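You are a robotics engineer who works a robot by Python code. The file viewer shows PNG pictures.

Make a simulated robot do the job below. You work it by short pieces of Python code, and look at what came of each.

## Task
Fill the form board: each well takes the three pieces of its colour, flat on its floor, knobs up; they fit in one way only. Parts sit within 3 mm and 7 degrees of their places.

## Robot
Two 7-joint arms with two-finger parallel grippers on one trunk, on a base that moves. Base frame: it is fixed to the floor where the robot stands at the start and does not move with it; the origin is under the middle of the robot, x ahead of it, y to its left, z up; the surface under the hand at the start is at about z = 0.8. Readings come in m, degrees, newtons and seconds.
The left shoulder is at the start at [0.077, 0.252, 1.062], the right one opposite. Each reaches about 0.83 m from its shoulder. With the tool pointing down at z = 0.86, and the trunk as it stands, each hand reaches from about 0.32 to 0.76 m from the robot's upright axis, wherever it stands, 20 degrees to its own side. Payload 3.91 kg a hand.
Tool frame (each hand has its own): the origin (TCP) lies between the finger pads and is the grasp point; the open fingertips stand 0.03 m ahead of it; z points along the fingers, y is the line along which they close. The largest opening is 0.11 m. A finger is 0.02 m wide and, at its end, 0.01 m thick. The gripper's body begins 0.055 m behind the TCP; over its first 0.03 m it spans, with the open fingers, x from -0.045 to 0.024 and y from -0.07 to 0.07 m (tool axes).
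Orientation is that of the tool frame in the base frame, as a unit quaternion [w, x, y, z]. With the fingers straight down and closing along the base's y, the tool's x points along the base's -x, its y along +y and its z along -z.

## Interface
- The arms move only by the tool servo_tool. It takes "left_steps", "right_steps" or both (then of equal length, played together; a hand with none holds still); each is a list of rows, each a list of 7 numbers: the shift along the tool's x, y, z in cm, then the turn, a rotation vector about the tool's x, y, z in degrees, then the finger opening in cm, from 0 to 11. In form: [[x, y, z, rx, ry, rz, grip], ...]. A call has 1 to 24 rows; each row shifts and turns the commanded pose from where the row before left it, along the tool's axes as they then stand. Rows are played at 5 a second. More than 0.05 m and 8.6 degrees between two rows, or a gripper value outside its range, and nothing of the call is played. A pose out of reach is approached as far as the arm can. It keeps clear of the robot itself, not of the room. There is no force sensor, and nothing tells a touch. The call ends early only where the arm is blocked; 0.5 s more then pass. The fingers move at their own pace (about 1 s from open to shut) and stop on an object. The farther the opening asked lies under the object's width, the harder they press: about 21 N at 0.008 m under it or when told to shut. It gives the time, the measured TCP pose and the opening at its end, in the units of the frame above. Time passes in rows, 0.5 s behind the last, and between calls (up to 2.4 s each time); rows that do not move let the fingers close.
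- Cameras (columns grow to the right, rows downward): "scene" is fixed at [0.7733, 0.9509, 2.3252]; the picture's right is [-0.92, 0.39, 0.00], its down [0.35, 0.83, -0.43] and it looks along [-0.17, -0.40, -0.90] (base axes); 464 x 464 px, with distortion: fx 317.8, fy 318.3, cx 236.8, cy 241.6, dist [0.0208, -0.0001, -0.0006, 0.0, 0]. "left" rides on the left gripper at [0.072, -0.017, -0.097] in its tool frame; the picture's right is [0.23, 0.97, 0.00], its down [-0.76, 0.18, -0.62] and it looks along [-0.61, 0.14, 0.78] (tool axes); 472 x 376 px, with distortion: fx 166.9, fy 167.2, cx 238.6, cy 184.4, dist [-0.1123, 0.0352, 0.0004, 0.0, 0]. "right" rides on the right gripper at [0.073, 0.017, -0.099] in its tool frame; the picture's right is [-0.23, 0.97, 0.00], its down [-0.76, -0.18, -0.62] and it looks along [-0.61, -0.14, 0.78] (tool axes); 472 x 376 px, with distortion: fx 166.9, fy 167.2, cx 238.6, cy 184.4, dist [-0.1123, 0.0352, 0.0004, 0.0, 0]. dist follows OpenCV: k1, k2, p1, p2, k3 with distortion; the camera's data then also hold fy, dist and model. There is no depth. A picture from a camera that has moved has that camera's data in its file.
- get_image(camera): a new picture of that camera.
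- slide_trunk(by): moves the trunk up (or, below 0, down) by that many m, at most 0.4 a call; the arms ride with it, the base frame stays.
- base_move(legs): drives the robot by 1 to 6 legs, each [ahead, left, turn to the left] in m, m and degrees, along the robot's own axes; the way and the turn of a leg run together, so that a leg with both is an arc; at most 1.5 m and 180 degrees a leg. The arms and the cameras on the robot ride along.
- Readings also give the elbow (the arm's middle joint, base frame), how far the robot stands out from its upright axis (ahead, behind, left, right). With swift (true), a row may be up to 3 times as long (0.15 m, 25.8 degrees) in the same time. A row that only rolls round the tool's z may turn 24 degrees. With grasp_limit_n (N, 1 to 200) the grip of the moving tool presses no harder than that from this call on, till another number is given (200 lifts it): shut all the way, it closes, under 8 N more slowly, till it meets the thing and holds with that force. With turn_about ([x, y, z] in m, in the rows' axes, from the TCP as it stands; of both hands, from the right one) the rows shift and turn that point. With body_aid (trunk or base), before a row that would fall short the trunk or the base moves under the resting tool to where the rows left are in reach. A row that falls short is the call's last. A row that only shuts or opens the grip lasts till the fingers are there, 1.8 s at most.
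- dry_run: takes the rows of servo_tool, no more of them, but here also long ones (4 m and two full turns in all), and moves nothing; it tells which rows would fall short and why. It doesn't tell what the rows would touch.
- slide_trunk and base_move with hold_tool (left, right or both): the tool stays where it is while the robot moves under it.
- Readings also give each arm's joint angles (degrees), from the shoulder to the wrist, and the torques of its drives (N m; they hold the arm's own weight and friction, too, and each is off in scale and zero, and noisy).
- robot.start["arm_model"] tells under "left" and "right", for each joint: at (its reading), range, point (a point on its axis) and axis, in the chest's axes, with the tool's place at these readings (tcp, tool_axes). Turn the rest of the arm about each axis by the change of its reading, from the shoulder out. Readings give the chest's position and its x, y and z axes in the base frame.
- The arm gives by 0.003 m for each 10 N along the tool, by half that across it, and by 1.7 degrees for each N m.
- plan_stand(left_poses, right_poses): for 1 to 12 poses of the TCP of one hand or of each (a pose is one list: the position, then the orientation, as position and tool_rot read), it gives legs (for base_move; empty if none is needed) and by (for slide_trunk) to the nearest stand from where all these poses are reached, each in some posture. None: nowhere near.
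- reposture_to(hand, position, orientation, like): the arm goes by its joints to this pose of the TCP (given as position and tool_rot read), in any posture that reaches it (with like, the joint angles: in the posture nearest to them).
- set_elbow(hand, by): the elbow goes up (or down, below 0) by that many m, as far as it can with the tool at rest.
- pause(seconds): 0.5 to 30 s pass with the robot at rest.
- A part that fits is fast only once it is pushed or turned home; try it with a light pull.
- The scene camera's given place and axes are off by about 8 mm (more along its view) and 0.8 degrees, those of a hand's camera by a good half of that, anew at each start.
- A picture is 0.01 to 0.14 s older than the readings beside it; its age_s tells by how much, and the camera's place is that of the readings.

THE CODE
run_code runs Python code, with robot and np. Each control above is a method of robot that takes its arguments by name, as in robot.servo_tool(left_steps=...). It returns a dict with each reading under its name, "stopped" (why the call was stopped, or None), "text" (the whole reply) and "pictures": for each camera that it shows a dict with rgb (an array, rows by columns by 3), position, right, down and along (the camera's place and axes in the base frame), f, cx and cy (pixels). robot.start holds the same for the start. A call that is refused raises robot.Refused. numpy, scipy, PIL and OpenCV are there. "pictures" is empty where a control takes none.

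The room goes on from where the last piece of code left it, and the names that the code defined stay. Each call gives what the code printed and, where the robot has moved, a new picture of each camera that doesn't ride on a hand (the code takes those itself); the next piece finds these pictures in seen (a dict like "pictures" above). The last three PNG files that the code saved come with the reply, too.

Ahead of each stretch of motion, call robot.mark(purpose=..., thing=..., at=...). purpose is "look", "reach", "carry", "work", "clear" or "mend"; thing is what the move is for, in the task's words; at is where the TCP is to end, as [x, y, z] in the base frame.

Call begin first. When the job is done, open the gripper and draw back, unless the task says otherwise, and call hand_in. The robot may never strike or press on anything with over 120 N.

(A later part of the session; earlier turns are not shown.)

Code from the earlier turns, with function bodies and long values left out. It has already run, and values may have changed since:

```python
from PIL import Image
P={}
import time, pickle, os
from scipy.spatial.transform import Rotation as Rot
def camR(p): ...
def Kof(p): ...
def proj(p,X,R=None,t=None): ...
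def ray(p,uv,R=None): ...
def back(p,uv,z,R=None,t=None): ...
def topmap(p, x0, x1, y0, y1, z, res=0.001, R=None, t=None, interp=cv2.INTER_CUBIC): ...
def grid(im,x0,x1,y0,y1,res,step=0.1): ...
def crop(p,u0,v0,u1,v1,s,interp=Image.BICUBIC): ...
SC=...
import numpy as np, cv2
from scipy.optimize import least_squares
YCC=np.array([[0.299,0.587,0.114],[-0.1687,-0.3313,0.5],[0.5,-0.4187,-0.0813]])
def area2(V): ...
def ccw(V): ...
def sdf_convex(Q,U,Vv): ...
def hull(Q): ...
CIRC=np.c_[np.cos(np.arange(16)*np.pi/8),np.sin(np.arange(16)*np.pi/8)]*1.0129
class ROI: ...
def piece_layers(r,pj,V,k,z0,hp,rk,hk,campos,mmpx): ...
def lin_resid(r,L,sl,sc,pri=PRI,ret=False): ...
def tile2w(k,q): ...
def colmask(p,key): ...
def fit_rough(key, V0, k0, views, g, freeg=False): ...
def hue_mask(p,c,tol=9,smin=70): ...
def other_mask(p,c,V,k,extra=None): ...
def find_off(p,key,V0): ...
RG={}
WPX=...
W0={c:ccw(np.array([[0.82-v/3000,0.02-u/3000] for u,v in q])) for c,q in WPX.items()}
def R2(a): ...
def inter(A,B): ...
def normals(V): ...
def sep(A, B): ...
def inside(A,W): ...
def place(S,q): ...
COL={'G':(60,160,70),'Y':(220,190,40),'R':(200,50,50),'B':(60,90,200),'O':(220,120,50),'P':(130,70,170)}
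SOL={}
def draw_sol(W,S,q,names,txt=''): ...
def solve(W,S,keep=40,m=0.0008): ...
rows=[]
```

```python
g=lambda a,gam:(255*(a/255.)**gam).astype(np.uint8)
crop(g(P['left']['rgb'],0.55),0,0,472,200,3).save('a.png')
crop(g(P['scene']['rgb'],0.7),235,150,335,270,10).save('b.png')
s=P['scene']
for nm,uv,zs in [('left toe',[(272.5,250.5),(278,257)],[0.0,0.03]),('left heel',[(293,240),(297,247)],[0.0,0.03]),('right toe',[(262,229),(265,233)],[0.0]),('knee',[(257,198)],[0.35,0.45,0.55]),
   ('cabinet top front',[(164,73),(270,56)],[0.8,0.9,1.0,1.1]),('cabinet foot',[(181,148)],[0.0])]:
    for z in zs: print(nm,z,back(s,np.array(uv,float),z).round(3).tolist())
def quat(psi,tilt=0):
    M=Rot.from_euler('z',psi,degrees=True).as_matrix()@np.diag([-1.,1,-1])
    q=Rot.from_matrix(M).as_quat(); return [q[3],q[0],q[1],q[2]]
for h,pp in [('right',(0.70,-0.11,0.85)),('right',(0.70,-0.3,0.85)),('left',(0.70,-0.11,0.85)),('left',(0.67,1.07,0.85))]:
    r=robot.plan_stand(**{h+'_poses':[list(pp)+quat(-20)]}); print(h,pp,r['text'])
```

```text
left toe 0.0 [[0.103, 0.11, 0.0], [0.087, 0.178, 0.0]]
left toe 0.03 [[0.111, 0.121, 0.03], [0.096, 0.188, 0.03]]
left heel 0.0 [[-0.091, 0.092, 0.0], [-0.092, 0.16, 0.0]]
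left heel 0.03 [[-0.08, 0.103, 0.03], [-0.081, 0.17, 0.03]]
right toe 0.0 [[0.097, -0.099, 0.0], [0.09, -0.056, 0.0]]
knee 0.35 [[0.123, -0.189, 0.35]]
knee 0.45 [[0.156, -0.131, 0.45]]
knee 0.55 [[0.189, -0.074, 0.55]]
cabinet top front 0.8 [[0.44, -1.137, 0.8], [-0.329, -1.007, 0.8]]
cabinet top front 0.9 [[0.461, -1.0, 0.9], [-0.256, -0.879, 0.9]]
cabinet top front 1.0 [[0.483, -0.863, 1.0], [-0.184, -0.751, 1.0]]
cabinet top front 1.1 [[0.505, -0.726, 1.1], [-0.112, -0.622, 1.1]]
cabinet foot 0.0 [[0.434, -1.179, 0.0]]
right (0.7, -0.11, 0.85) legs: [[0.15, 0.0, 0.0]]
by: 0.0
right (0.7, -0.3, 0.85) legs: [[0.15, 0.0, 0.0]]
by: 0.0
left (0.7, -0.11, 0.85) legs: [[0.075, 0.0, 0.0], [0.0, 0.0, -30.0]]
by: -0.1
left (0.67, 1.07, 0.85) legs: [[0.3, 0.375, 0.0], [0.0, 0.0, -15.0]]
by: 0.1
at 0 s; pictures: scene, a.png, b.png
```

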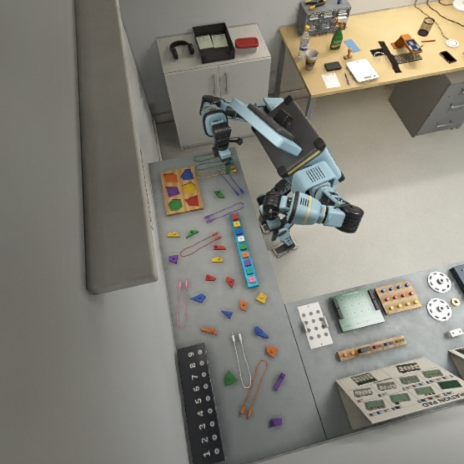

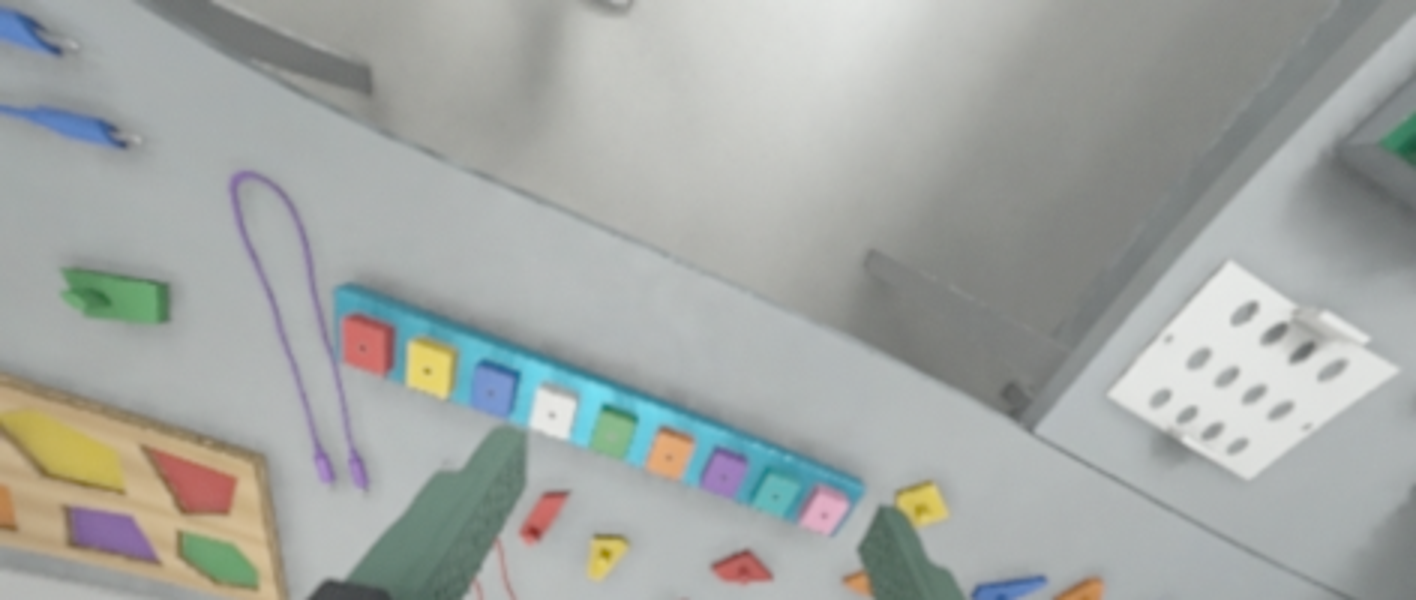

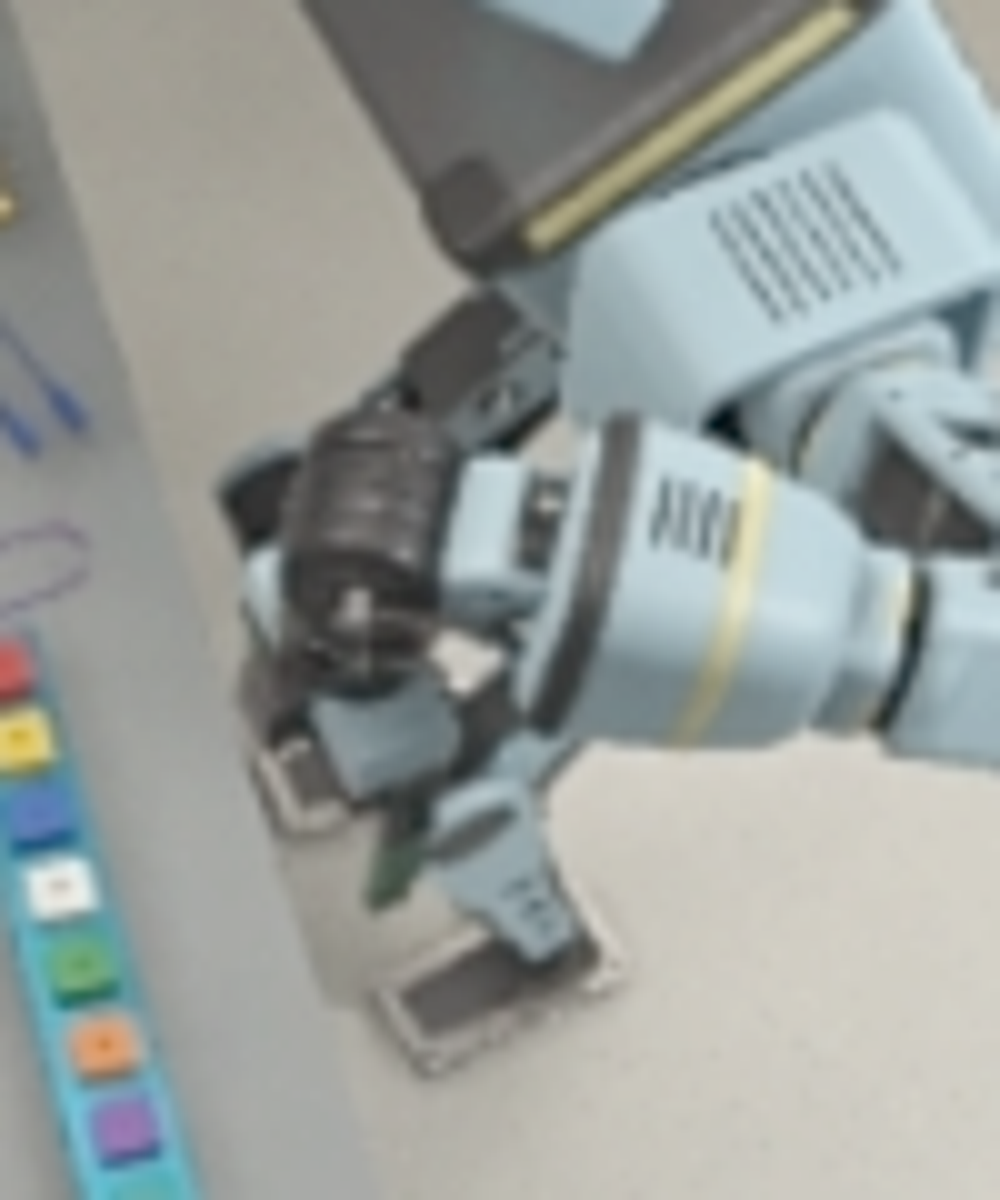

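```python
def q2R(q): return Rot.from_quat([q[1],q[2],q[3],q[0]]).as_matrix()
S0=robot.start
for h in ('left','right'):
    p=P[h]; Rt=q2R(S0[h+'_tool_rot']); tt=np.array(S0[h+'_position'])
    print(h,'cam in tool',((p['position']-tt)@Rt).round(4),(Rt.T@camR(p)).T.round(4).tolist())
    s=8; u0,v0=105,120
    im=np.array(crop(p,u0,v0,u0+270 if h=='right' else u0+240,v0+120,6)); s=6
    im=g(im,0.6)
    for sg in (-1,1):
        for z in (0.03,0.01,-0.01):
            X=np.array([[0.01,sg*0.055,z],[0.01,sg*0.065,z],[-0.01,sg*0.065,z],[-0.01,sg*0.055,z]])@Rt.T+tt
            q=(proj(p,X)-[u0,v0]+0.5)*s-0.5
            cv2.polylines(im,[np.round(q*16).astype(np.int32)],True,(255,0,0) if z==0.03 else (255,255,0),1,cv2.LINE_AA,4)
    Image.fromarray(im).save(h+'.png')
AM=S0['arm_model']
def fk(h,q,full=False):
    m=AM[h]; R=np.eye(3); t=np.zeros(3); pts=[]; axs=[]
    for i in range(7):
        a=np.array(m['axis'][i]); a=a/np.linalg.norm(a); c=np.array(m['point'][i])
        pts.append(R@c+t); axs.append(R@a)
        Ri=Rot.from_rotvec(a*np.radians(q[i]-m['at'][i])).as_matrix()
        t=t+R@(c-Ri@c); R=R@Ri
    p=R@np.array(m['tcp'])+t; Ro=R@np.array(m['tool_axes']).T
    return (p,Ro,np.array(pts),np.array(axs)) if full else (p,Ro)
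def chest(r): return np.array(r['chest position']),np.array(r['chest axes']).T
for h in ('left','right'):
    c,C=chest(S0); p,Ro=fk(h,S0[h+'_joint angles']); print(h,c+C@p,S0[h+'_position'],(C@Ro).round(3).tolist())
```

```text
left cam in tool [ 0.0714 -0.0146 -0.0973] [[0.2261, 0.9741, 0.0003], [-0.7614, 0.1769, -0.6237], [-0.6076, 0.1409, 0.7816]]
right cam in tool [ 0.0708  0.0177 -0.0955] [[-0.2276, 0.9737, -0.0019], [-0.7614, -0.1792, -0.623], [-0.607, -0.1403, 0.7822]]
left [0.37639188 0.3699387  1.08203408] [0.3753, 0.369, 1.0826] [[-1.0, -0.002, 0.002], [-0.002, 1.0, -0.0], [-0.002, -0.0, -1.0]]
right [ 0.43024577 -0.03571082  1.10639831] [0.4297, -0.0357, 1.1084] [[-1.0, 0.001, 0.001], [0.001, 1.0, -0.0], [-0.001, -0.0, -1.0]]
at 0 s; pictures: left.png, right.png
```

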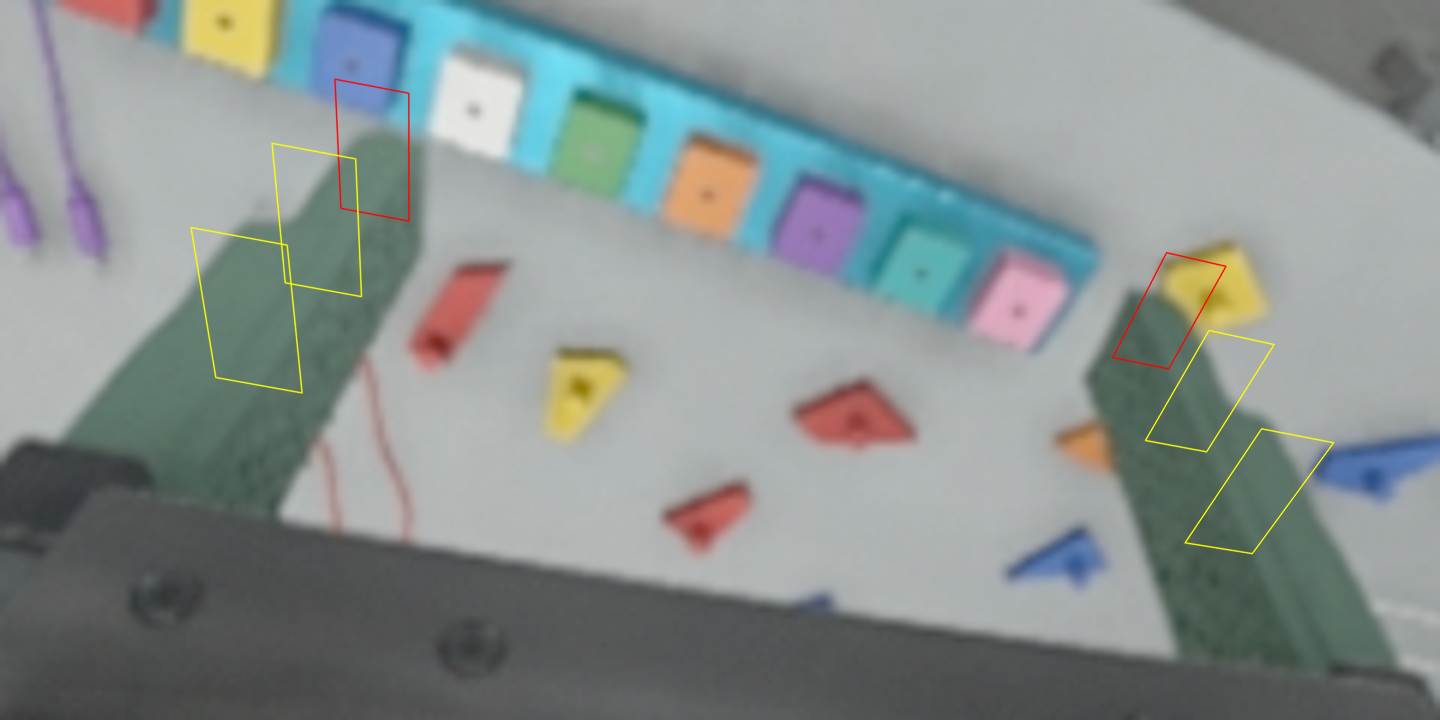

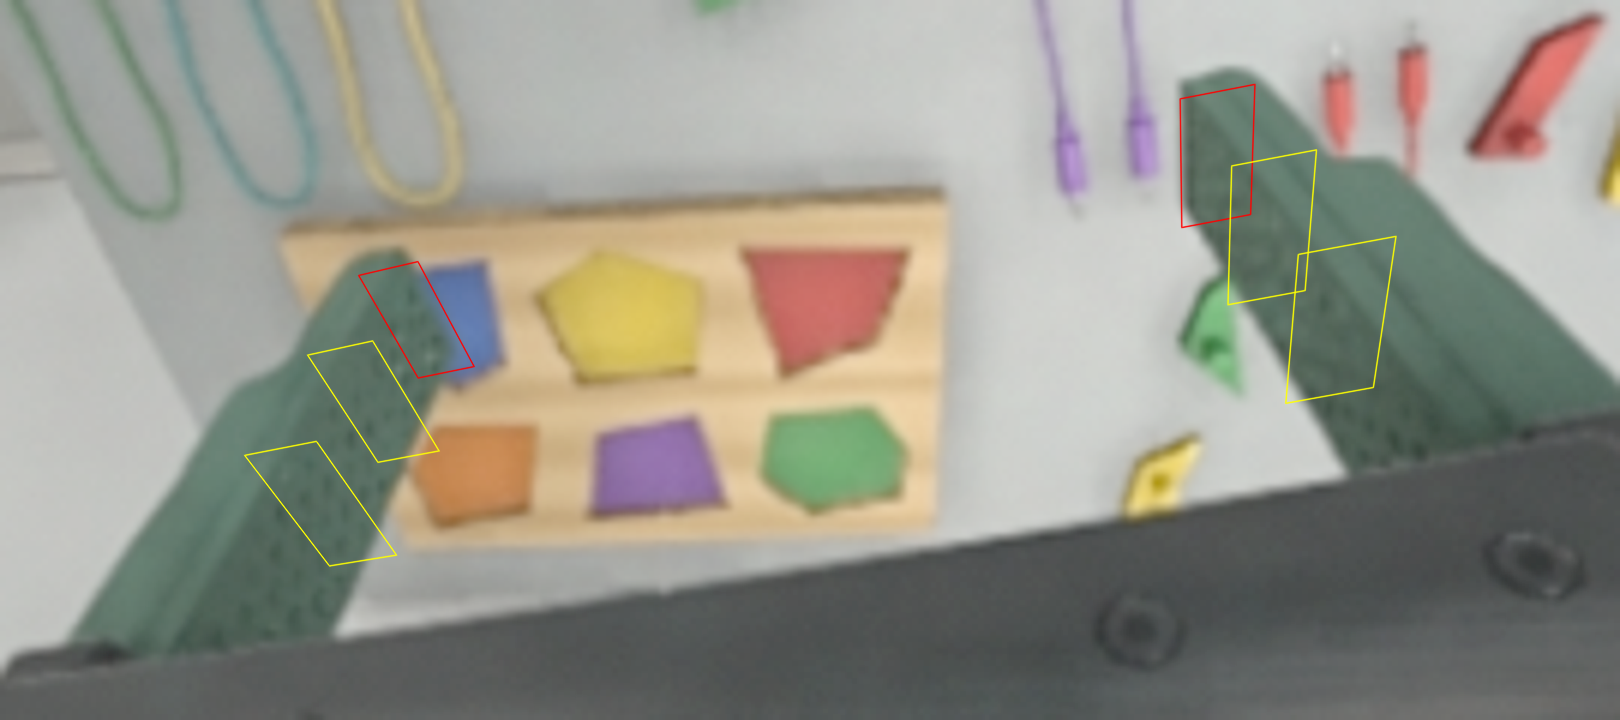

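```python
LOG=[]   # all hand pictures with their readings
last=dict(S0)
def note(r):
    global last
    last=r
    return r
def snap(h,tag,**kw):
    r=robot.get_image(camera=h); p=r['pictures'][h]
    src=r if h+'_position' in r else last
    p=dict(p); p.update(hand=h,tag=tag,tcp=np.array(src[h+'_position']),Rt=q2R(src[h+'_tool_rot']),width=src[h+'_width'],q=src[h+'_joint angles'],chest=chest(src),base=src['robot x, y, heading'],id=len(LOG),**kw)
    LOG.append(p); pickle.dump(LOG,open('log.pkl','wb')); return p
snap('left','start'); snap('right','start')
print(np.abs(LOG[0]['rgb'].astype(int)-P['left']['rgb']).mean(), LOG[0]['position'],LOG[0]['tcp'])
def leg_to(x,y,hd):
    bx,by,bh=last['robot x, y, heading']; th=np.radians(hd-bh)
    d=R2(-np.radians(bh)-th/2)@np.array([x-bx,y-by])/np.sinc(th/2/np.pi)
    return [float(d[0]),float(d[1]),float(hd-bh)]
leg=leg_to(0.13,0.0,-21); print(leg)
robot.mark(purpose='reach',thing='green piece',at=[0.46,-0.065,0.84])
r=note(robot.base_move(legs=[leg])); print(r['text'])
a=snap('left','stand'); b=snap('right','stand')
Image.fromarray(a['rgb']).resize((1416,1128),Image.BICUBIC).save('l.png')
Image.fromarray(b['rgb']).resize((1416,1128),Image.BICUBIC).save('r.png')
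```

```text
13.11802237348239 [0.3039 0.3543 1.1799] [0.3753 0.369  1.0826]
[0.12744268556374255, 0.024233752817363743, -21.0]
time_s: 1.9
left_position: [0.6129, 0.2142, 1.0822]
left_tool_rot: [0.0, 0.179, 0.984, 0.0]
left_width: 0.1101
left_joint angles: [27.4, 119.3, 27.7, 117.4, 125.8, -93.8, 37.3]
left_joint torques: [6.31, 10.37, 7.11, -4.16, -0.01, -0.13, 0.01]
left_elbow: [0.4303, 0.4609, 1.2342]
right_position: [0.5199, -0.184, 1.1068]
right_tool_rot: [0.0, 0.18, 0.984, 0.0]
right_width: 0.1102
right_joint angles: [141.9, 16.2, -72.4, 95.2, -67.9, 110.1, -94.0]
right_joint torques: [16.11, 0.67, 6.9, -2.27, 0.17, 0.02, -0.02]
right_elbow: [0.3751, -0.4287, 1.1801]
trunk travel left (down, up): [-0.325, 0.189]
robot x, y, heading: [0.13, 0.0015, -20.5]
stands out: [0.482, 0.311, 0.616, 0.385]
chest position: [0.1869, -0.0204, 1.0726]
chest axes: [[0.7909, -0.2987, -0.5341], [0.3533, 0.9355, 0.0], [0.4997, -0.1887, 0.8454]]
at 2 s; pictures: scene, l.png, r.png
```

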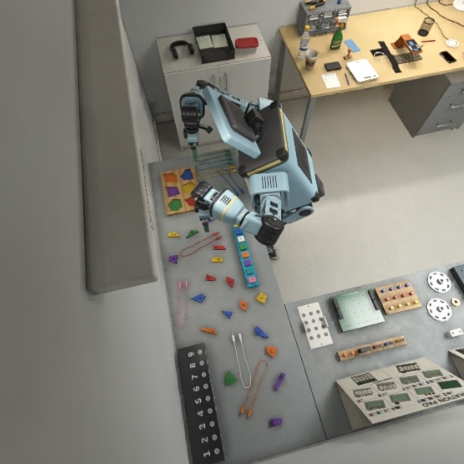

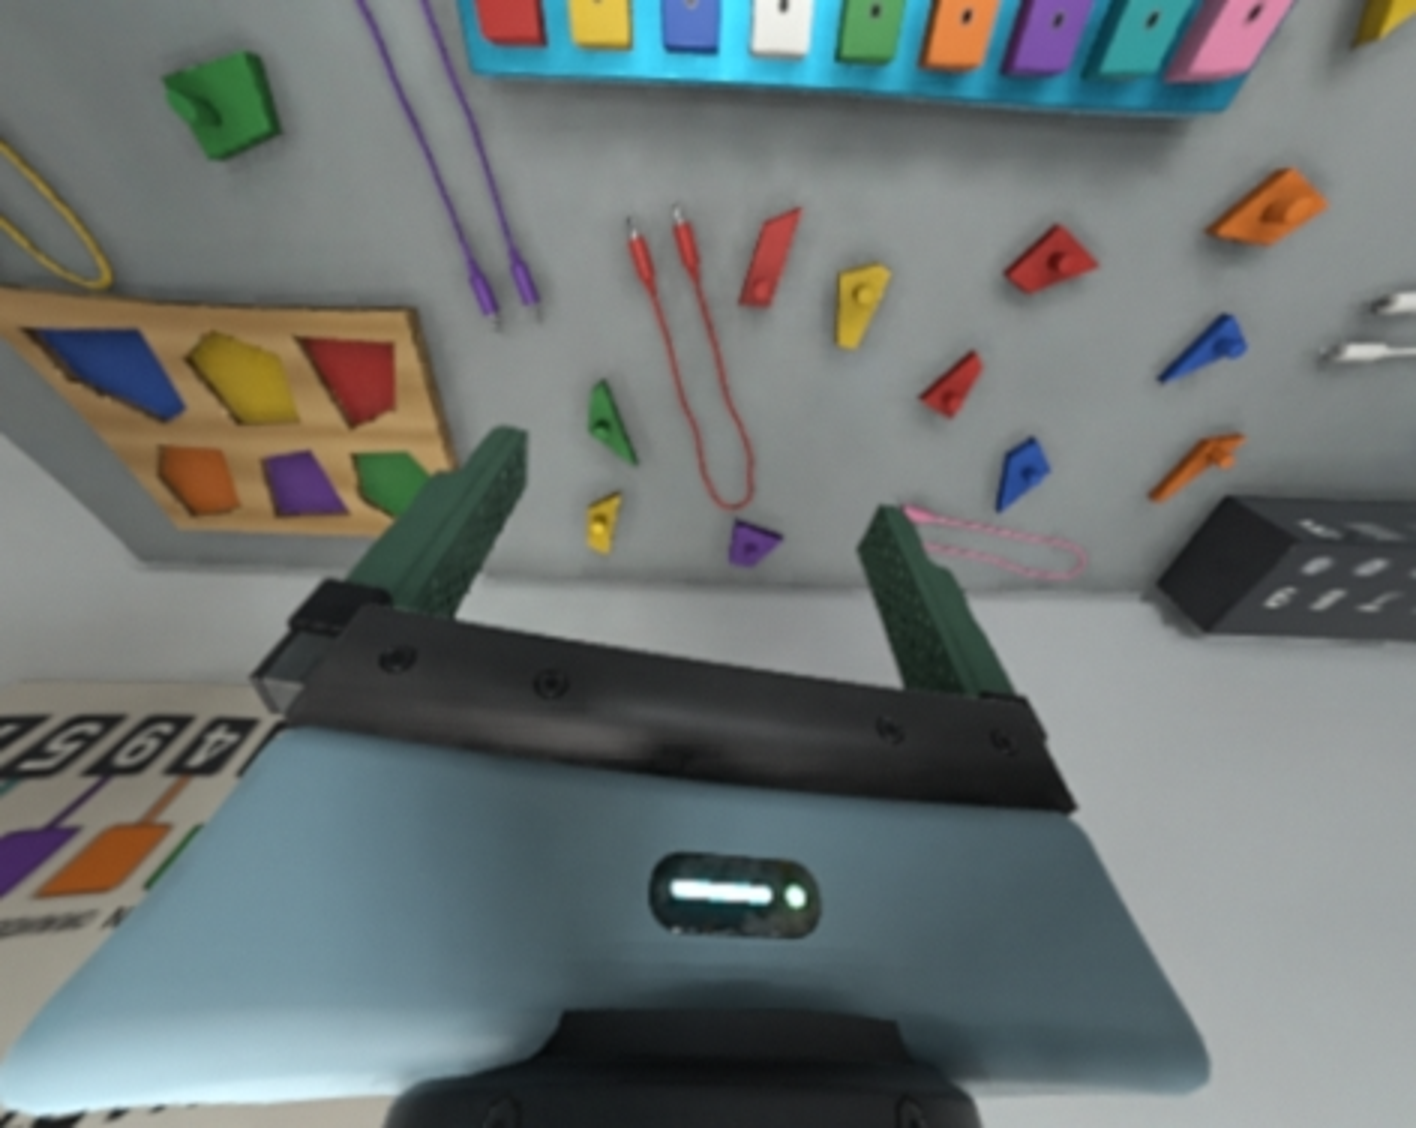

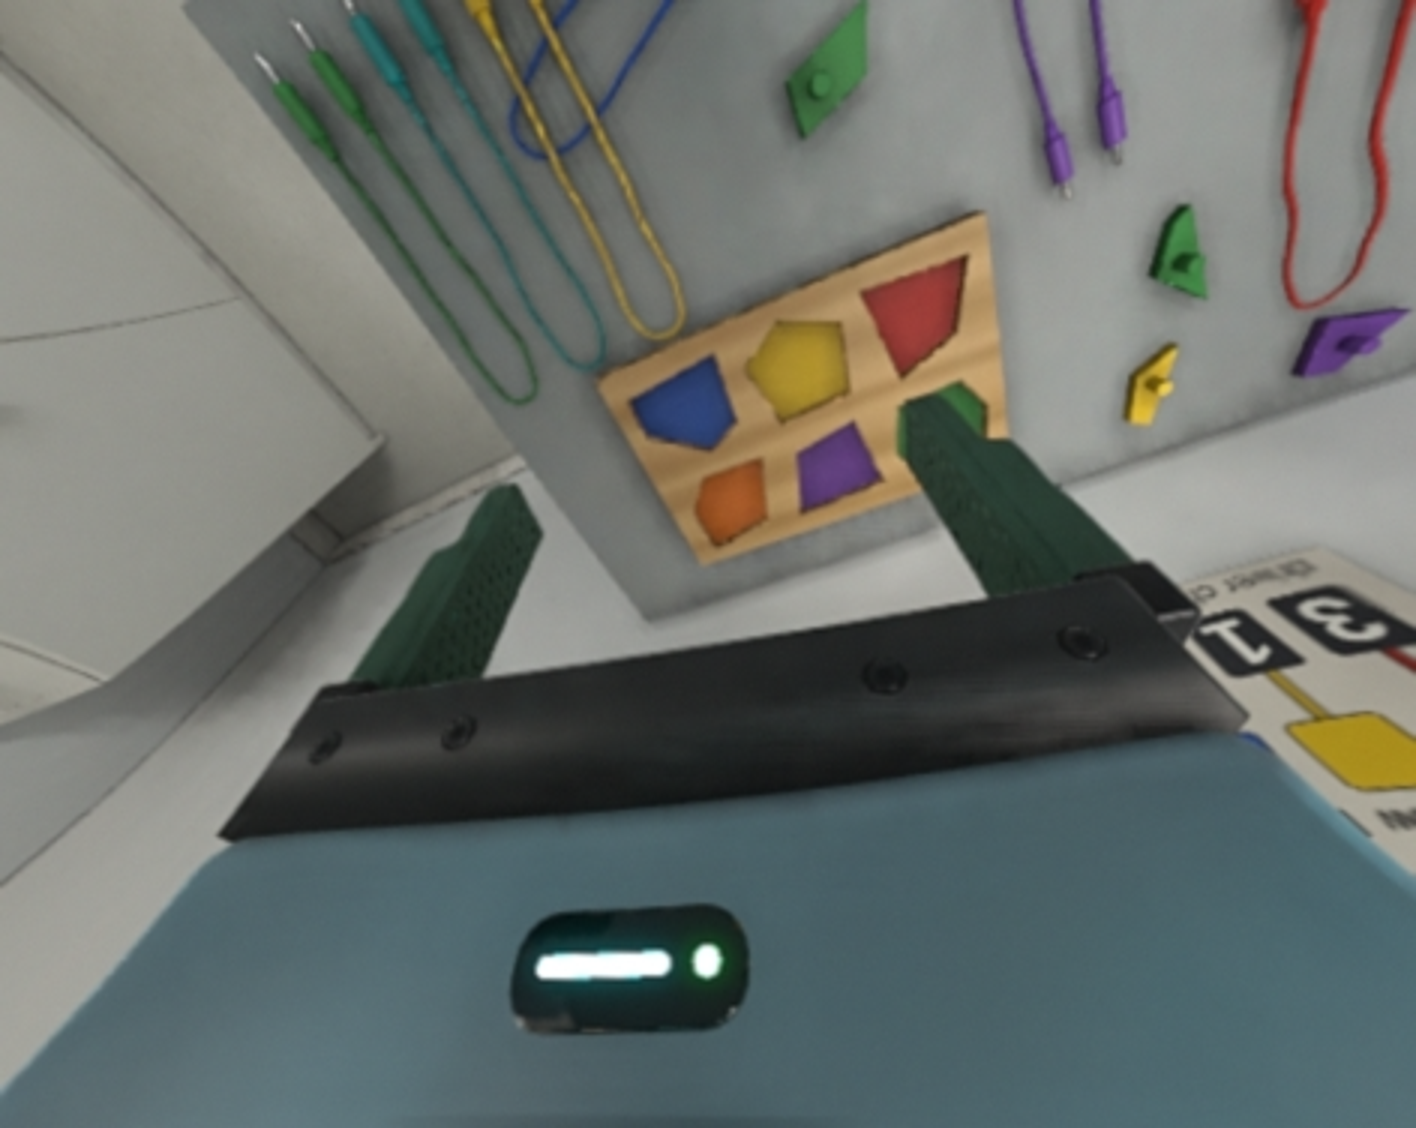

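```python
src2 = r'''
import numpy as np, cv2
from scipy.spatial.transform import Rotation as Rot
from scipy.special import ndtr
def rv(v): return cv2.Rodrigues(np.asarray(v,float))[0]
NOM={}; MAPS={}
for h_,sg_ in (('left',1),('right',-1)):
    M_=np.array([[0.228*sg_,0.9736,0],[-0.761,0.1785*sg_,-0.6236],[-0.607,0.1422*sg_,0.7818]]).T
    u_,s_,vt_=np.linalg.svd(M_); NOM[h_]=(u_@vt_,np.array([0.072,-0.017*sg_,-0.097]))
_p=P['left']
_U,_V=np.meshgrid(np.arange(472.),np.arange(376.))
NX=ray(_p,np.stack([_U,_V],-1),np.eye(3))
JU=np.gradient(NX,axis=1); JV=np.gradient(NX,axis=0)
SIG={'left':(0.75,1.2),'right':(0.55,1.05)}
X={}; PRIOR={}
def setp(name,val,sig,mean=None):
    X[name]=np.array(val,float).ravel().copy()
    PRIOR[name]=(X[name].copy() if mean is None else np.array(mean,float).ravel(),np.broadcast_to(np.array(sig,float),X[name].shape).copy())
def toolpose(i):
    p=LOG[i]; d=X['pose%d'%i]; return rv(d[3:])@p['Rt'],p['tcp']+d[:3]
def camintool(h):
    d=X['he_'+h]; return rv(d[3:])@NOM[h][0],NOM[h][1]+d[:3]
def campose(i):
    R,t=toolpose(i); Rc,tc=camintool(LOG[i]['hand']); return R@Rc,t+R@tc
def addpic(i,sp=0.0009,sr=0.0025): setp('pose%d'%i,np.zeros(6),[sp]*3+[sr]*3)
def w2c(i,A):
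    R,t=campose(i); return (A-t)@R
def t2c(i,A):
    R,t=camintool(LOG[i]['hand']); return (A-t)@R
def c2px(C): return proj(_p,C,np.eye(3),np.zeros(3))
FLIP=np.diag([-1.,1,-1])
def Rz(a): return rv([0,0,a])
def piece_frame(i,key,st):
    # piece frame (origin under the knob, on the piece's underside) in camera frame of picture i
    v=X[st+key]
    if st[0]=='H':
        R=rv([v[4],v[5],0])@FLIP@Rz(v[3]); t=v[:3]; Rc,tc=camintool(LOG[i]['hand'])
    else:
        z=X['zt'][0]+(X['bz'][1] if st[0]=='F' else 0)
        R=Rz(v[2]); t=np.array([v[0],v[1],z]); Rc,tc=campose(i)
        if len(v)>3: R=rv([v[4],v[5],0])@R; t=t+[0,0,v[3]]
    return Rc.T@R,Rc.T@(t-tc)
def geom(i,obj):
    # points of an object in the camera frame: first the top ring, then the bottom ring
    k=obj[0]
    if k=='well':
        V=X['W'+obj[1]].reshape(-1,2); n=len(V); z=X['zt'][0]
        return w2c(i,np.r_[np.c_[V,np.full(n,z+X['bz'][0])],np.c_[V,np.full(n,z+X['bz'][1])]])
    if k=='board':
        b=X['BO']; V=np.array([[1,1],[-1,1],[-1,-1],[1,-1]])*b[3:5]@R2(b[2]).T+b[:2]; z=X['zt'][0]
        return w2c(i,np.r_[np.c_[V,np.full(4,z+X['bz'][0])],np.c_[V,np.full(4,z)]])
    if k=='piece':
        V=X['S'+obj[1]].reshape(-1,2); n=len(V); R,t=piece_frame(i,obj[1],obj[2])
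        return np.r_[np.c_[V,np.full(n,X['pg'][0])],np.c_[V,np.zeros(n)]]@R.T+t
    if k=='knob':
        R,t=piece_frame(i,obj[1],obj[2]); hp,rk,hk=X['pg']
        return np.r_[np.c_[CIRC*rk,np.full(16,hp+hk)],np.c_[CIRC*rk,np.full(16,hp)]]@R.T+t
    if k=='finger':
        y=obj[1]*(LOG[i]['width']/2+X['fg'][1]); w=X['fg'][0]
        return t2c(i,np.array([[w,y,0.03],[-w,y,0.03],[-w,y,-0.03],[w,y,-0.03],[w,y+obj[1]*0.008,0.03]]))
def deps(i,obj):
    he='he_'+LOG[i]['hand']; po='pose%d'%i; k=obj[0]
    if k=='well': return [he,po,'zt','bz','W'+obj[1]]
    if k=='board': return [he,po,'zt','bz','BO']
    if k in('piece','knob'):
        return [he,'pg',obj[2]+obj[1]]+(['S'+obj[1]] if k=='piece' else [])+([] if obj[2][0]=='H' else [po,'zt','bz'])
    if k=='finger': return [he,'fg']
def hand_solids(i):
    w=LOG[i]['width']/2; out=[]
    for sg in(-1,1):
        a=[[x,sg*(w+y),z] for x in(-0.0103,0.0103) for y,z in((0,0.03),(0.0085,0.03),(0.0125,0.003),(0,-0.06))]
        b=[[x,sg*(w+y),z] for x in(-0.0108,0.0108) for y,z in((0,0.006),(0.012,0.006),(0.0195,0.001),(0.021,-0.06),(0,-0.06))]
        out+=[t2c(i,np.array(a)),t2c(i,np.array(b))]
    return out
def sil_mask(C,grow=0):
    # silhouette of a convex solid, edges sampled because of the distortion
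    n=C[:,:2]/np.maximum(C[:,2:],1e-3); H=hull(n)
    Q=np.concatenate([np.linspace(H[j],H[(j+1)%len(H)],8,endpoint=False) for j in range(len(H))])
    m=np.zeros((376,472),np.uint8)
    if np.abs(Q).max()>3 or C[:,2].min()<0.01: return m>0
    q=np.round(c2px(np.c_[Q,np.ones(len(Q))])*16).astype(np.int32)
    cv2.fillPoly(m,[q],1,cv2.LINE_8,4)
    if grow: m=cv2.dilate(m,cv2.getStructuringElement(2,(2*grow+1,2*grow+1)))
    return m>0
BODY={}
for h_,pts_ in (('left',[(0,235),(84,222),(98,196),(112,190),(126,198),(330,229),(345,229),(352,245),(368,258),(472,300),(472,376),(0,376)]),
               ('right',[(0,300),(70,277),(104,226),(125,224),(350,191),(384,185),(401,202),(418,237),(472,270),(472,376),(0,376)])):
    m_=np.zeros((376,472),np.uint8); cv2.fillPoly(m_,[np.array(pts_,np.int32)],1); BODY[h_]=cv2.dilate(m_,np.ones((7,7),np.uint8))>0
def hand_mask(i,grow=3):
    m=BODY[LOG[i]['hand']].copy()
    for C in hand_solids(i): m|=sil_mask(C,grow)
    return m
def ycc(i):
    p=LOG[i]
    if 'ycc' not in p: p['ycc']=(p['rgb'].astype(np.float32)@YCC.T).astype(np.float32)
    return p['ycc']
def linedist(A,B,vv,uu):
    l=np.cross(A,B); return (NX[vv,uu]@l)/np.hypot(JU[vv,uu]@l,JV[vv,uu]@l)
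def prof_cost(I,ds,sig,deltas,tt,slope=True):
    out=[]
    for dl in deltas:
        c=0
        for ch,s in((slice(0,1),sig[0]),(slice(1,3),sig[1])):
            cols=[np.ones(len(I)),tt]+[ndtr((d-dl)/s) for d in ds]
            pri=[0,0.05]+[1e-3]*len(ds)
            A=np.stack(cols,1); 
            if slope:
                A=np.c_[A,np.maximum(ds[-1]-dl-1,0)/4,np.minimum(ds[0]-dl+1,0)/4]; pri+=[0.6,0.6]
            Pm=np.diag(np.array(pri)**2)
            if len(ds)==2: Pm[2:4,2:4]+=0.002*np.array([[1,-1],[-1,1]])
            y=I[:,ch]; b=A.T@y; co=np.linalg.solve(A.T@A+Pm+1e-9*np.eye(len(Pm)),b); c+=(y*y).sum()-(co*b).sum()
        out.append(c)
    return np.array(out)
def measure_edge(i,C,e,e2,ok,search=2.0,win=3.2,chunk=9,end=2.0,lim=(99,99)):
    """e: index pair; e2: a parallel edge close by that moves with it (or None). ok: usable pixels"""
    A,B=C[e[0]],C[e[1]]
    if min(A[2],B[2])<0.02 or max(np.abs(A[:2]/A[2]).max(),np.abs(B[:2]/B[2]).max())>2.6:
        ts=np.linspace(0,1,200); Q=A+(B-A)*ts[:,None]; g=(Q[:,2]>0.02)&(np.abs(Q[:,:2]).max(1)<2.2*Q[:,2])
        if g.sum()<5: return []
        A0,B0=Q[g][0],Q[g][-1]
    else: A0,B0=A,B
    a,b=A0/A0[2],B0/B0[2]; q=c2px(a+(b-a)*np.linspace(0,1,60)[:,None])
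    s=np.r_[0,np.cumsum(np.linalg.norm(np.diff(q,axis=0),axis=1))]; L=s[-1]
    if L<2*end+2.5: return []
    n=max(1,int(round((L-2*end)/chunk))); cl=(L-2*end)/n; I=ycc(i); out=[]; sig=SIG[LOG[i]['hand']]
    for k in range(n):
        sm=end+(k+0.5)*cl; f=lambda x:np.array([np.interp(x,s,q[:,0]),np.interp(x,s,q[:,1])])
        c=f(sm); t=f(sm+1)-f(sm-1); t/=np.linalg.norm(t)
        if not(4<c[0]<467 and 4<c[1]<371): continue
        r=int(cl/2+win+search+6); uu,vv=np.meshgrid(np.arange(max(0,int(c[0])-r),min(472,int(c[0])+r+1)),np.arange(max(0,int(c[1])-r),min(376,int(c[1])+r+1)))
        uu=uu.ravel(); vv=vv.ravel(); tt=(uu-c[0])*t[0]+(vv-c[1])*t[1]; g=np.abs(tt)<=cl/2; uu,vv,tt=uu[g],vv[g],tt[g]
        d=linedist(A,B,vv,uu); ds=[d]
        nrm=np.array([-t[1],t[0]]); nrm*=np.sign(np.sum(d*((uu-c[0])*nrm[0]+(vv-c[1])*nrm[1])))
        w=win+max(0,search-1.5); lo=np.ones(len(d),bool); hi=lo.copy()
        gap=0
        if e2 is not None:
            d2=linedist(C[e2[0]],C[e2[1]],vv,uu); near=np.abs(d)<1.5; gap=np.mean((d-d2)[near]) if near.any() else 0
        if e2 is not None and abs(gap)<win+2 and abs(gap)>0.15:
            ds=[d,d2] if gap>0 else [d2,d]; g=(ds[0]>-w)&(ds[1]<w)
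        else: g=np.abs(d)<w
        core=g&(np.abs(d)<1.8)
        if core.sum()<6 or ok[vv[core],uu[core]].mean()<0.75: continue
        g&=ok[vv,uu]
        if (ds[0][g]<-1.5).sum()<3 or (ds[-1][g]>1.5).sum()<3: continue
        Ig=I[vv[g],uu[g]].astype(float); dg=[x[g] for x in ds]; tg=tt[g]/cl
        dl=np.arange(-search,search+0.01,0.5); cs=prof_cost(Ig,dg,sig,dl,tg,search<=2); j=cs.argmin()
        if j==0 or j==len(dl)-1: continue
        dl=dl[j]+np.array([-0.25,0,0.25]); cs=prof_cost(Ig,dg,sig,dl,tg,search<=2); cur=(cs[0]+cs[2]-2*cs[1])/0.0625
        if cur<=0: continue
        de=dl[1]-np.clip((cs[2]-cs[0])/0.5/cur,-0.4,0.4); var=max(cs[1]/(3*g.sum()),2.0); sd=np.sqrt(2*var/cur*5+0.1**2)
        if sd>0.8: continue
        m=c+nrm*de; x=ray(_p,m[None],np.eye(3))[0]; vi,ui=int(round(m[1])),int(round(m[0])); vi=min(max(vi,0),375); ui=min(max(ui,0),471)
        out.append((e[0],e[1],x,JU[vi,ui],JV[vi,ui],sd,m,de))
    return out
def facing(C,j,n):
    a,b=C[j],C[(j+1)%n]; nr=np.cross(b-a,C[j]-C[n+j]); return nr@a<0   # outer side face turned to the camera
def measure_obj(i,obj,ok,skip=(),**kw):
    C=geom(i,obj); n=len(C)//2; out=[]
    if obj[0]=='finger':
        for e in((0,1),(1,2)): out+=measure_edge(i,C,e,None,ok,**kw)
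    else:
        for j in range(n):
            if j in skip: continue
            top=(j,(j+1)%n); bot=(n+j,n+(j+1)%n); vis=facing(C,j,n)^(obj[0]=='well')
            # keep away from the neighbouring edges
            o=ok
            if vis:
                gp=np.linalg.norm(c2px((C[top[0]]+C[top[1]])/2)-c2px((C[bot[0]]+C[bot[1]])/2))
                out+=measure_edge(i,C,top,bot,o&ok_inner(C,j,n,obj),**kw)
                if gp>2.5: out+=measure_edge(i,C,bot,top,o&ok_inner(C,j,n,obj),**kw)
            else: out+=measure_edge(i,C,top,None,o&ok_inner(C,j,n,obj),**kw)
    if not out: return None
    return dict(i=i,obj=obj,a=np.array([o[0] for o in out]),b=np.array([o[1] for o in out]),x=np.array([o[2] for o in out]),
        ju=np.array([o[3] for o in out]),jv=np.array([o[4] for o in out]),sd=np.array([o[5] for o in out]),m=np.array([o[6] for o in out]))
def ok_inner(C,j,n,obj):
    m=np.zeros((376,472),np.uint8)
    for k in range(n):
        if k==j: continue
        rings=(0,n) if facing(C,k,n)^(obj[0]=='well') else (0,)
        for o in rings:
            Q=np.linspace(C[o+k],C[o+(k+1)%n],12)
            Q=Q[(Q[:,2]>0.02)&(np.abs(Q[:,:2]).max(1)<2.4*Q[:,2])]
            if len(Q)>1: cv2.polylines(m,[np.round(c2px(Q)*16).astype(np.int32)],False,1,2,cv2.LINE_8,4)
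    return m==0
def resid(G):
    if 'fn' in G: return G['fn']()
    C=geom(G['i'],G['obj'])
    if 'pt' in G: return (c2px(C.mean(0))-G['pt'])/G['sd']
    l=np.cross(C[G['a']],C[G['b']])
    return (l*G['x']).sum(1)/np.hypot((l*G['ju']).sum(1),(l*G['jv']).sum(1))/G['sd']
def adjust(groups,free=None,iters=6,c=2.0,verbose=False):
    for G in groups:
        if 'deps' not in G: G['deps']=deps(G['i'],G['obj'])
    names=[n for n in dict.fromkeys(d for G in groups for d in G['deps']) if free is None or (free(n) if callable(free) else n in free)]
    off={}; N=0
    for n in names: off[n]=N; N+=len(X[n])
    for it in range(iters):
        H=np.zeros((N,N)); b=np.zeros(N); tot=0; cnt=0
        for n in names:
            mu,sg=PRIOR[n]; ii=np.arange(off[n],off[n]+len(mu)); H[ii,ii]+=1/sg**2; b[ii]+=(X[n]-mu)/sg**2
        for G in groups:
            r=resid(G); cols=[]; idx=[]
            for n in G['deps']:
                if n not in off: continue
                for k in range(len(X[n])):
                    X[n][k]+=1e-6; cols.append((resid(G)-r)/1e-6); X[n][k]-=1e-6; idx.append(off[n]+k)
            cc=c*(4 if it==0 else 2 if it==1 else 1)
            w=np.ones(len(r)) if G.get('hard') else 1/(1+(r/cc)**2); tot+=(w*r*r).sum(); cnt+=len(r)
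            if not idx: continue
            J=np.stack(cols,1); H[np.ix_(idx,idx)]+=J.T@(J*w[:,None]); b[idx]+=J.T@(w*r)
        dx=-np.linalg.solve(H,b)
        for n in names: X[n]+=dx[off[n]:off[n]+len(X[n])]
        if verbose: print(it,cnt,np.sqrt(tot/cnt))
    sd=np.sqrt(np.diag(np.linalg.inv(H)))
    return {n:sd[off[n]:off[n]+len(X[n])] for n in names},np.sqrt(tot/cnt)
def overlay(i,objs,box=None,s=4,groups=(),gam=0.8,thin=True):
    if box is None: box=(0,0,472,260)
    u0,v0,u1,v1=[int(x) for x in box]; u0=max(u0,0); v0=max(v0,0); u1=min(u1,472); v1=min(v1,376)
    im=cv2.resize(LOG[i]['rgb'][v0:v1,u0:u1],None,fx=s,fy=s,interpolation=cv2.INTER_CUBIC); im=(255*(im/255.)**gam).astype(np.uint8)
    f=lambda q:np.round(((q-[u0,v0]+0.5)*s-0.5)*16).astype(np.int32)
    def line(a,b,col):
        Q=np.linspace(a,b,12); Q=Q[(Q[:,2]>0.02)&(np.abs(Q[:,:2]).max(1)<2.4*Q[:,2])]
        if len(Q)>1: cv2.polylines(im,[f(c2px(Q))],False,col,1,cv2.LINE_AA,4)
    for o in objs:
        C=geom(i,o); n=len(C)//2
        if o[0]=='finger':
            for a,b in((0,1),(1,2),(0,3),(0,4)): line(C[a],C[b],(255,0,255))
            continue
        for j in range(n):
            line(C[j],C[(j+1)%n],(255,255,255))
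            if facing(C,j,n)^(o[0]=='well'): line(C[n+j],C[n+(j+1)%n],(0,255,255))
    for G in groups:
        if G.get('i')==i and 'm' in G:
            for m,r in zip(G['m'],resid(G)): cv2.circle(im,tuple(f(m).tolist()),32,(0,0,0) if abs(r)<3 else (255,0,0),-1,cv2.LINE_AA,4)
    return im
'''
open('balib.py','w').write(src2); exec(src2)
for h in('left','right'): setp('he_'+h,np.zeros(6),[0.005]*3+[0.012]*3)
setp('fg',[0.01,0.0],[0.0005,0.0003]); setp('zt',[0.8],0.01); setp('bz',[0.012,0.005],0.004); setp('pg',[0.0093,0.0057,0.016],0.002)
for i in range(4):
    addpic(i); p=LOG[i]; print(p['hand'],((p['position']-p['tcp'])@p['Rt']).round(4))
CL={'left':{-1:[(425,137),(420,255)],1:[(1130,290),(1087,378)]},'right':{-1:[(402,250),(455,345)],1:[(1180,82),(1185,215)]}}
gs=[]
for i,h in((0,'left'),(1,'right')):
    for sg in(-1,1):
        uv=(np.array(CL[h][sg])+0.5)/6-0.5+[105,120]
        gs.append(dict(fn=lambda i=i,sg=sg,uv=uv:((c2px(geom(i,('finger',sg))[:2])-uv)/0.7).ravel(),deps=['he_'+h,'fg']))
adjust(gs)
for h in('left','right'): print(h,(X['he_'+h][:3]*1000).round(1),np.degrees(X['he_'+h][3:]).round(2))
FG=[measure_obj(i,('finger',sg),~BODY[LOG[i]['hand']],search=2) for i in range(4) for sg in(-1,1)]
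FG=[G for G in FG if G]; sd,rms=adjust(FG); print(rms,X['fg'])
for h in('left','right'): print(h,(X['he_'+h][:3]*1000).round(1),np.degrees(X['he_'+h][3:]).round(2),(sd['he_'+h]*[1000,1000,1000,57,57,57]).round(2))
for i in(2,3):
    im=overlay(i,[('finger',-1),('finger',1)],(100,120,390,240),5,FG,0.6)
    m=cv2.resize(hand_mask(i,0)[120:240,100:390].astype(np.uint8),None,fx=5,fy=5,interpolation=cv2.INTER_NEAREST)
    cs,_=cv2.findContours(m,cv2.RETR_LIST,cv2.CHAIN_APPROX_NONE); cv2.drawContours(im,cs,-1,(255,255,0),1)
    Image.fromarray(im).save('f%d.png'%i)
```

```text
left [ 0.0714 -0.0146 -0.0973]
right [ 0.0708  0.0177 -0.0955]
left [ 0.0726 -0.0183 -0.0954]
right [ 0.0722  0.0178 -0.0981]
left [ 7.9  1.1 -5.7] [-0.17  0.24 -0.21]
right [-4.4  1.4  3.3] [ 0.18 -0.1  -0.3 ]
0.3744329864694311 [ 1.00367992e-02 -5.64817273e-05]
left [ 8.5  1.  -6.2] [-0.22 -0.01 -0.2 ] [0.8  0.56 0.78 0.12 0.22 0.17]
right [-4.8 -0.1  2.8] [-0.4  -0.39 -0.33] [0.73 0.53 0.71 0.13 0.2  0.16]
at 2 s; pictures: f2.png, f3.png
```

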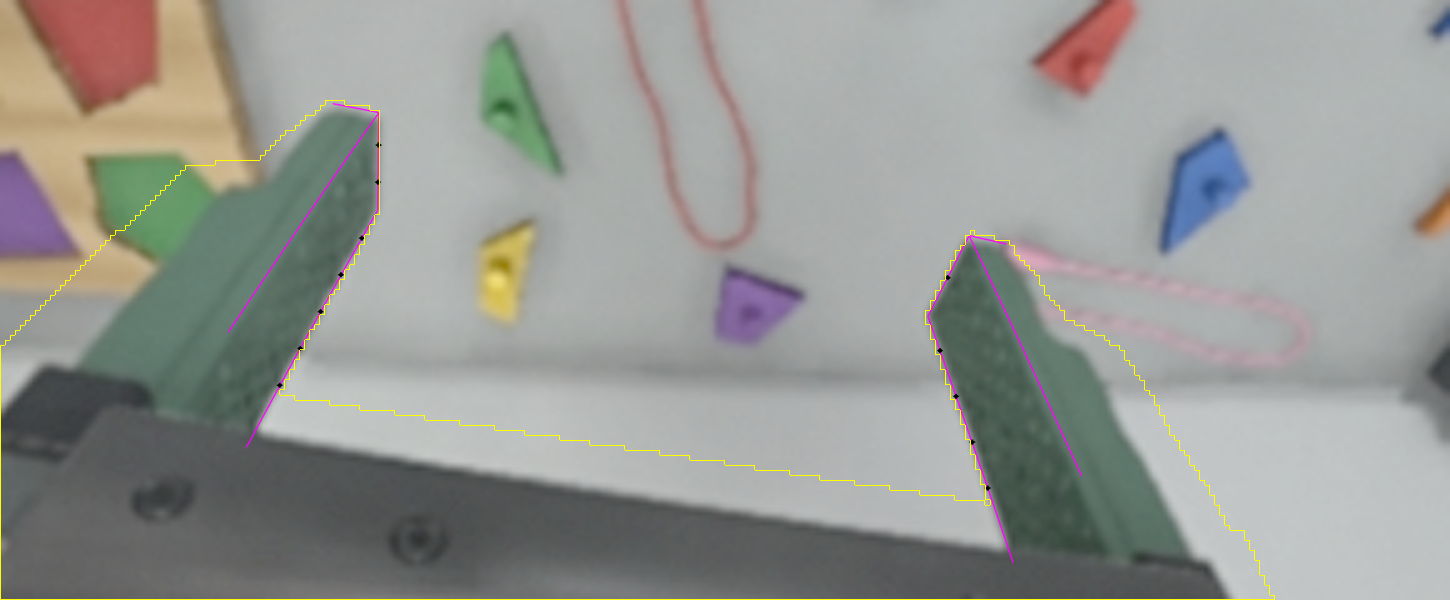

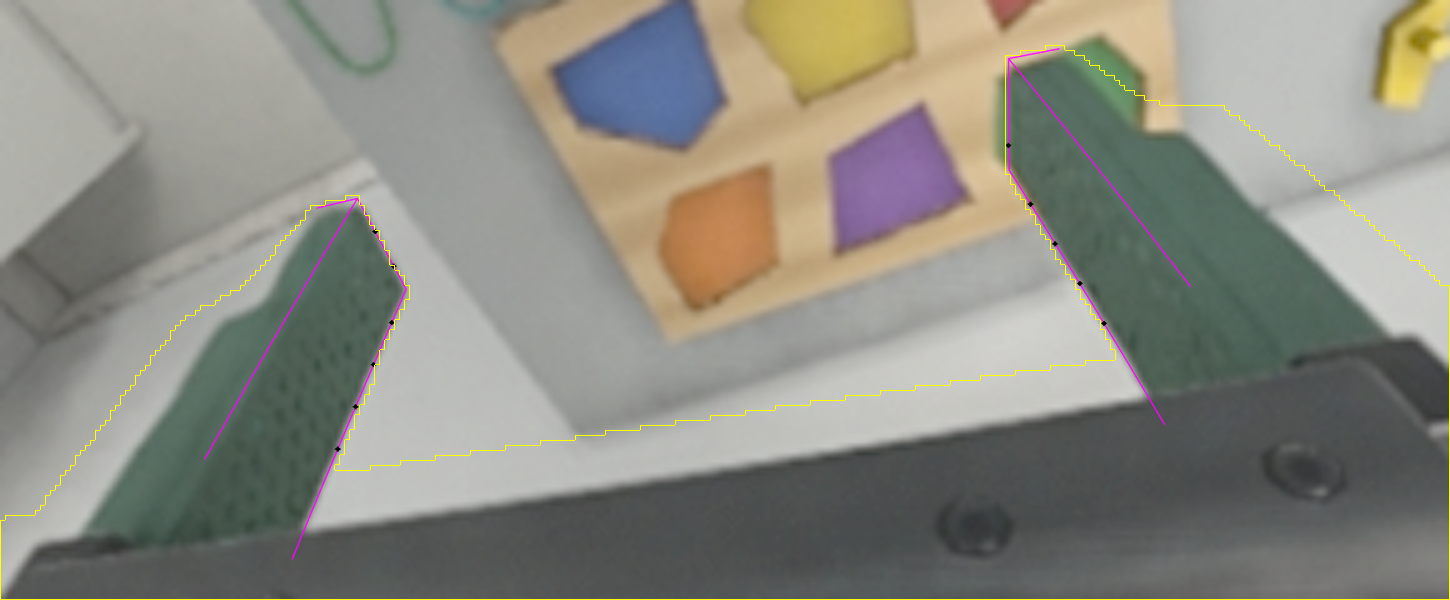

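```python
src3=r'''
def fuse(p):
    if 'tcp0' not in p:
        p['tcp0']=p['tcp'].copy(); p['tcp']=(p['tcp0']+p['position']-p['Rt']@NOM[p['hand']][1])/2
def state_objs(i):
    return [(k,st) for k,st in LOG[i]['state'].items() if st[0]!='H' or LOG[i].get('holds')==k]
def cdist(i,obj): return np.linalg.norm(geom(i,obj).mean(0))
def inview(C,mg=0):
    c=C.mean(0)
    if c[2]<0.03 or np.abs(c[:2]).max()>2.2*c[2]: return False
    q=c2px(c); return -mg<q[0]<472+mg and -mg<q[1]<376+mg
def okmasks(i,grow=2):
    hm=hand_mask(i); sol={}
    for k,st in state_objs(i):
        C=geom(i,('piece',k,st))
        if inview(C,60): sol[k]=(sil_mask(C,grow+1),sil_mask(geom(i,('knob',k,st)),grow+1),st)
    return hm,sol
def meas_board(i,wells='GYRBOP',board=True,**kw):
    hm,sol=okmasks(i); bad=hm.copy()
    for k,(a,b,st) in sol.items(): bad|=a|b
    out=[measure_obj(i,('well',c),~bad,**kw) for c in wells if inview(geom(i,('well',c)),60)]
    if board: out.append(measure_obj(i,('board',),~bad,**{**kw,'chunk':14}))
    return [G for G in out if G]
def meas_pieces(i,keys=None,maxd=0.62,**kw):
    hm,sol=okmasks(i); out=[]
    for k,(a,b,st) in sol.items():
        if (keys is not None and k not in keys) or (keys is None and st[0]=='F') or cdist(i,('piece',k,st))>maxd: continue
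        bad=hm|b
        for k2,(a2,b2,st2) in sol.items():
            if k2!=k and (st[0]!='H'): bad=bad|a2|b2
        G=measure_obj(i,('piece',k,st),~bad,**kw)
        if G: out.append(G)
    return out
def blob_shift(i,key,st='T'):
    p=LOG[i]; pm=sil_mask(geom(i,('piece',key,st)))|sil_mask(geom(i,('knob',key,st))); hm=hand_mask(i,2)
    if pm.sum()<20 or (pm&hm).any() or pm[0].any() or pm[:,0].any() or pm[:,-1].any(): return None
    m=(hue_mask(p,key[0],7 if key[0] in 'RO' else 10)&~hm).astype(np.uint8); n,lab,stt,cen=cv2.connectedComponentsWithStats(m)
    c=np.array(np.nonzero(pm)).mean(1)[::-1]; d=np.linalg.norm(cen[1:]-c,axis=1)+100*(np.abs(np.log(stt[1:,4]/pm.sum()))>0.6)
    if d.min()>25: return None
    R,t=campose(i); w=back(p,np.array([cen[1+d.argmin()],c]),X['zt'][0]+0.007,R,t)
    return (w[0]-w[1])[:2]
'''
open('balib2.py','w').write(src3); exec(src3)
for i in range(4): fuse(LOG[i]); addpic(i,0.0007); LOG[i]['state']={k:'T' for k in SC}
for k,(V,kn,_) in RG.items():
    setp('S'+k,V-kn,0.002); setp('T'+k,[kn[0]-0.003,kn[1]-0.0155-0.012*kn[1],0],[0.02,0.02,1e-5])
for k in SC:
    sh=[blob_shift(i,k) for i in range(4)]; print(k,[None if s is None else (s*1000).round(1).tolist() for s in sh])
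```

```text
G1 [[-0.7, 0.3], [1.6, -4.6], [-0.1, -1.9], None]
G2 [None, None, [-0.8, 0.1], [2.8, 0.9]]
G3 [None, None, None, None]
Y1 [None, None, [2.1, -1.2], [5.9, 0.3]]
Y2 [[1.5, 5.4], [4.7, 5.2], [1.3, 4.1], None]
Y3 [None, None, None, None]
R1 [[0.4, 4.3], None, [-0.4, 3.7], None]
R2 [None, [4.5, 6.9], [0.6, 4.7], None]
R3 [[-0.0, 7.1], [3.6, 7.8], [1.2, 6.8], None]
B1 [None, None, [0.7, 6.3], None]
B2 [None, None, [0.3, 8.8], None]
B3 [None, None, None, None]
O1 [None, None, [0.7, 9.0], None]
O2 [None, None, [0.3, 10.3], None]
O3 [[-1.2, 13.4], None, None, None]
P1 [None, None, [0.2, 0.6], [4.3, 4.4]]
P2 [[-2.1, 17.5], None, None, None]
P3 [[-3.5, 16.7], None, None, None]
at 2 s; pictures: none, as the robot has not moved
```

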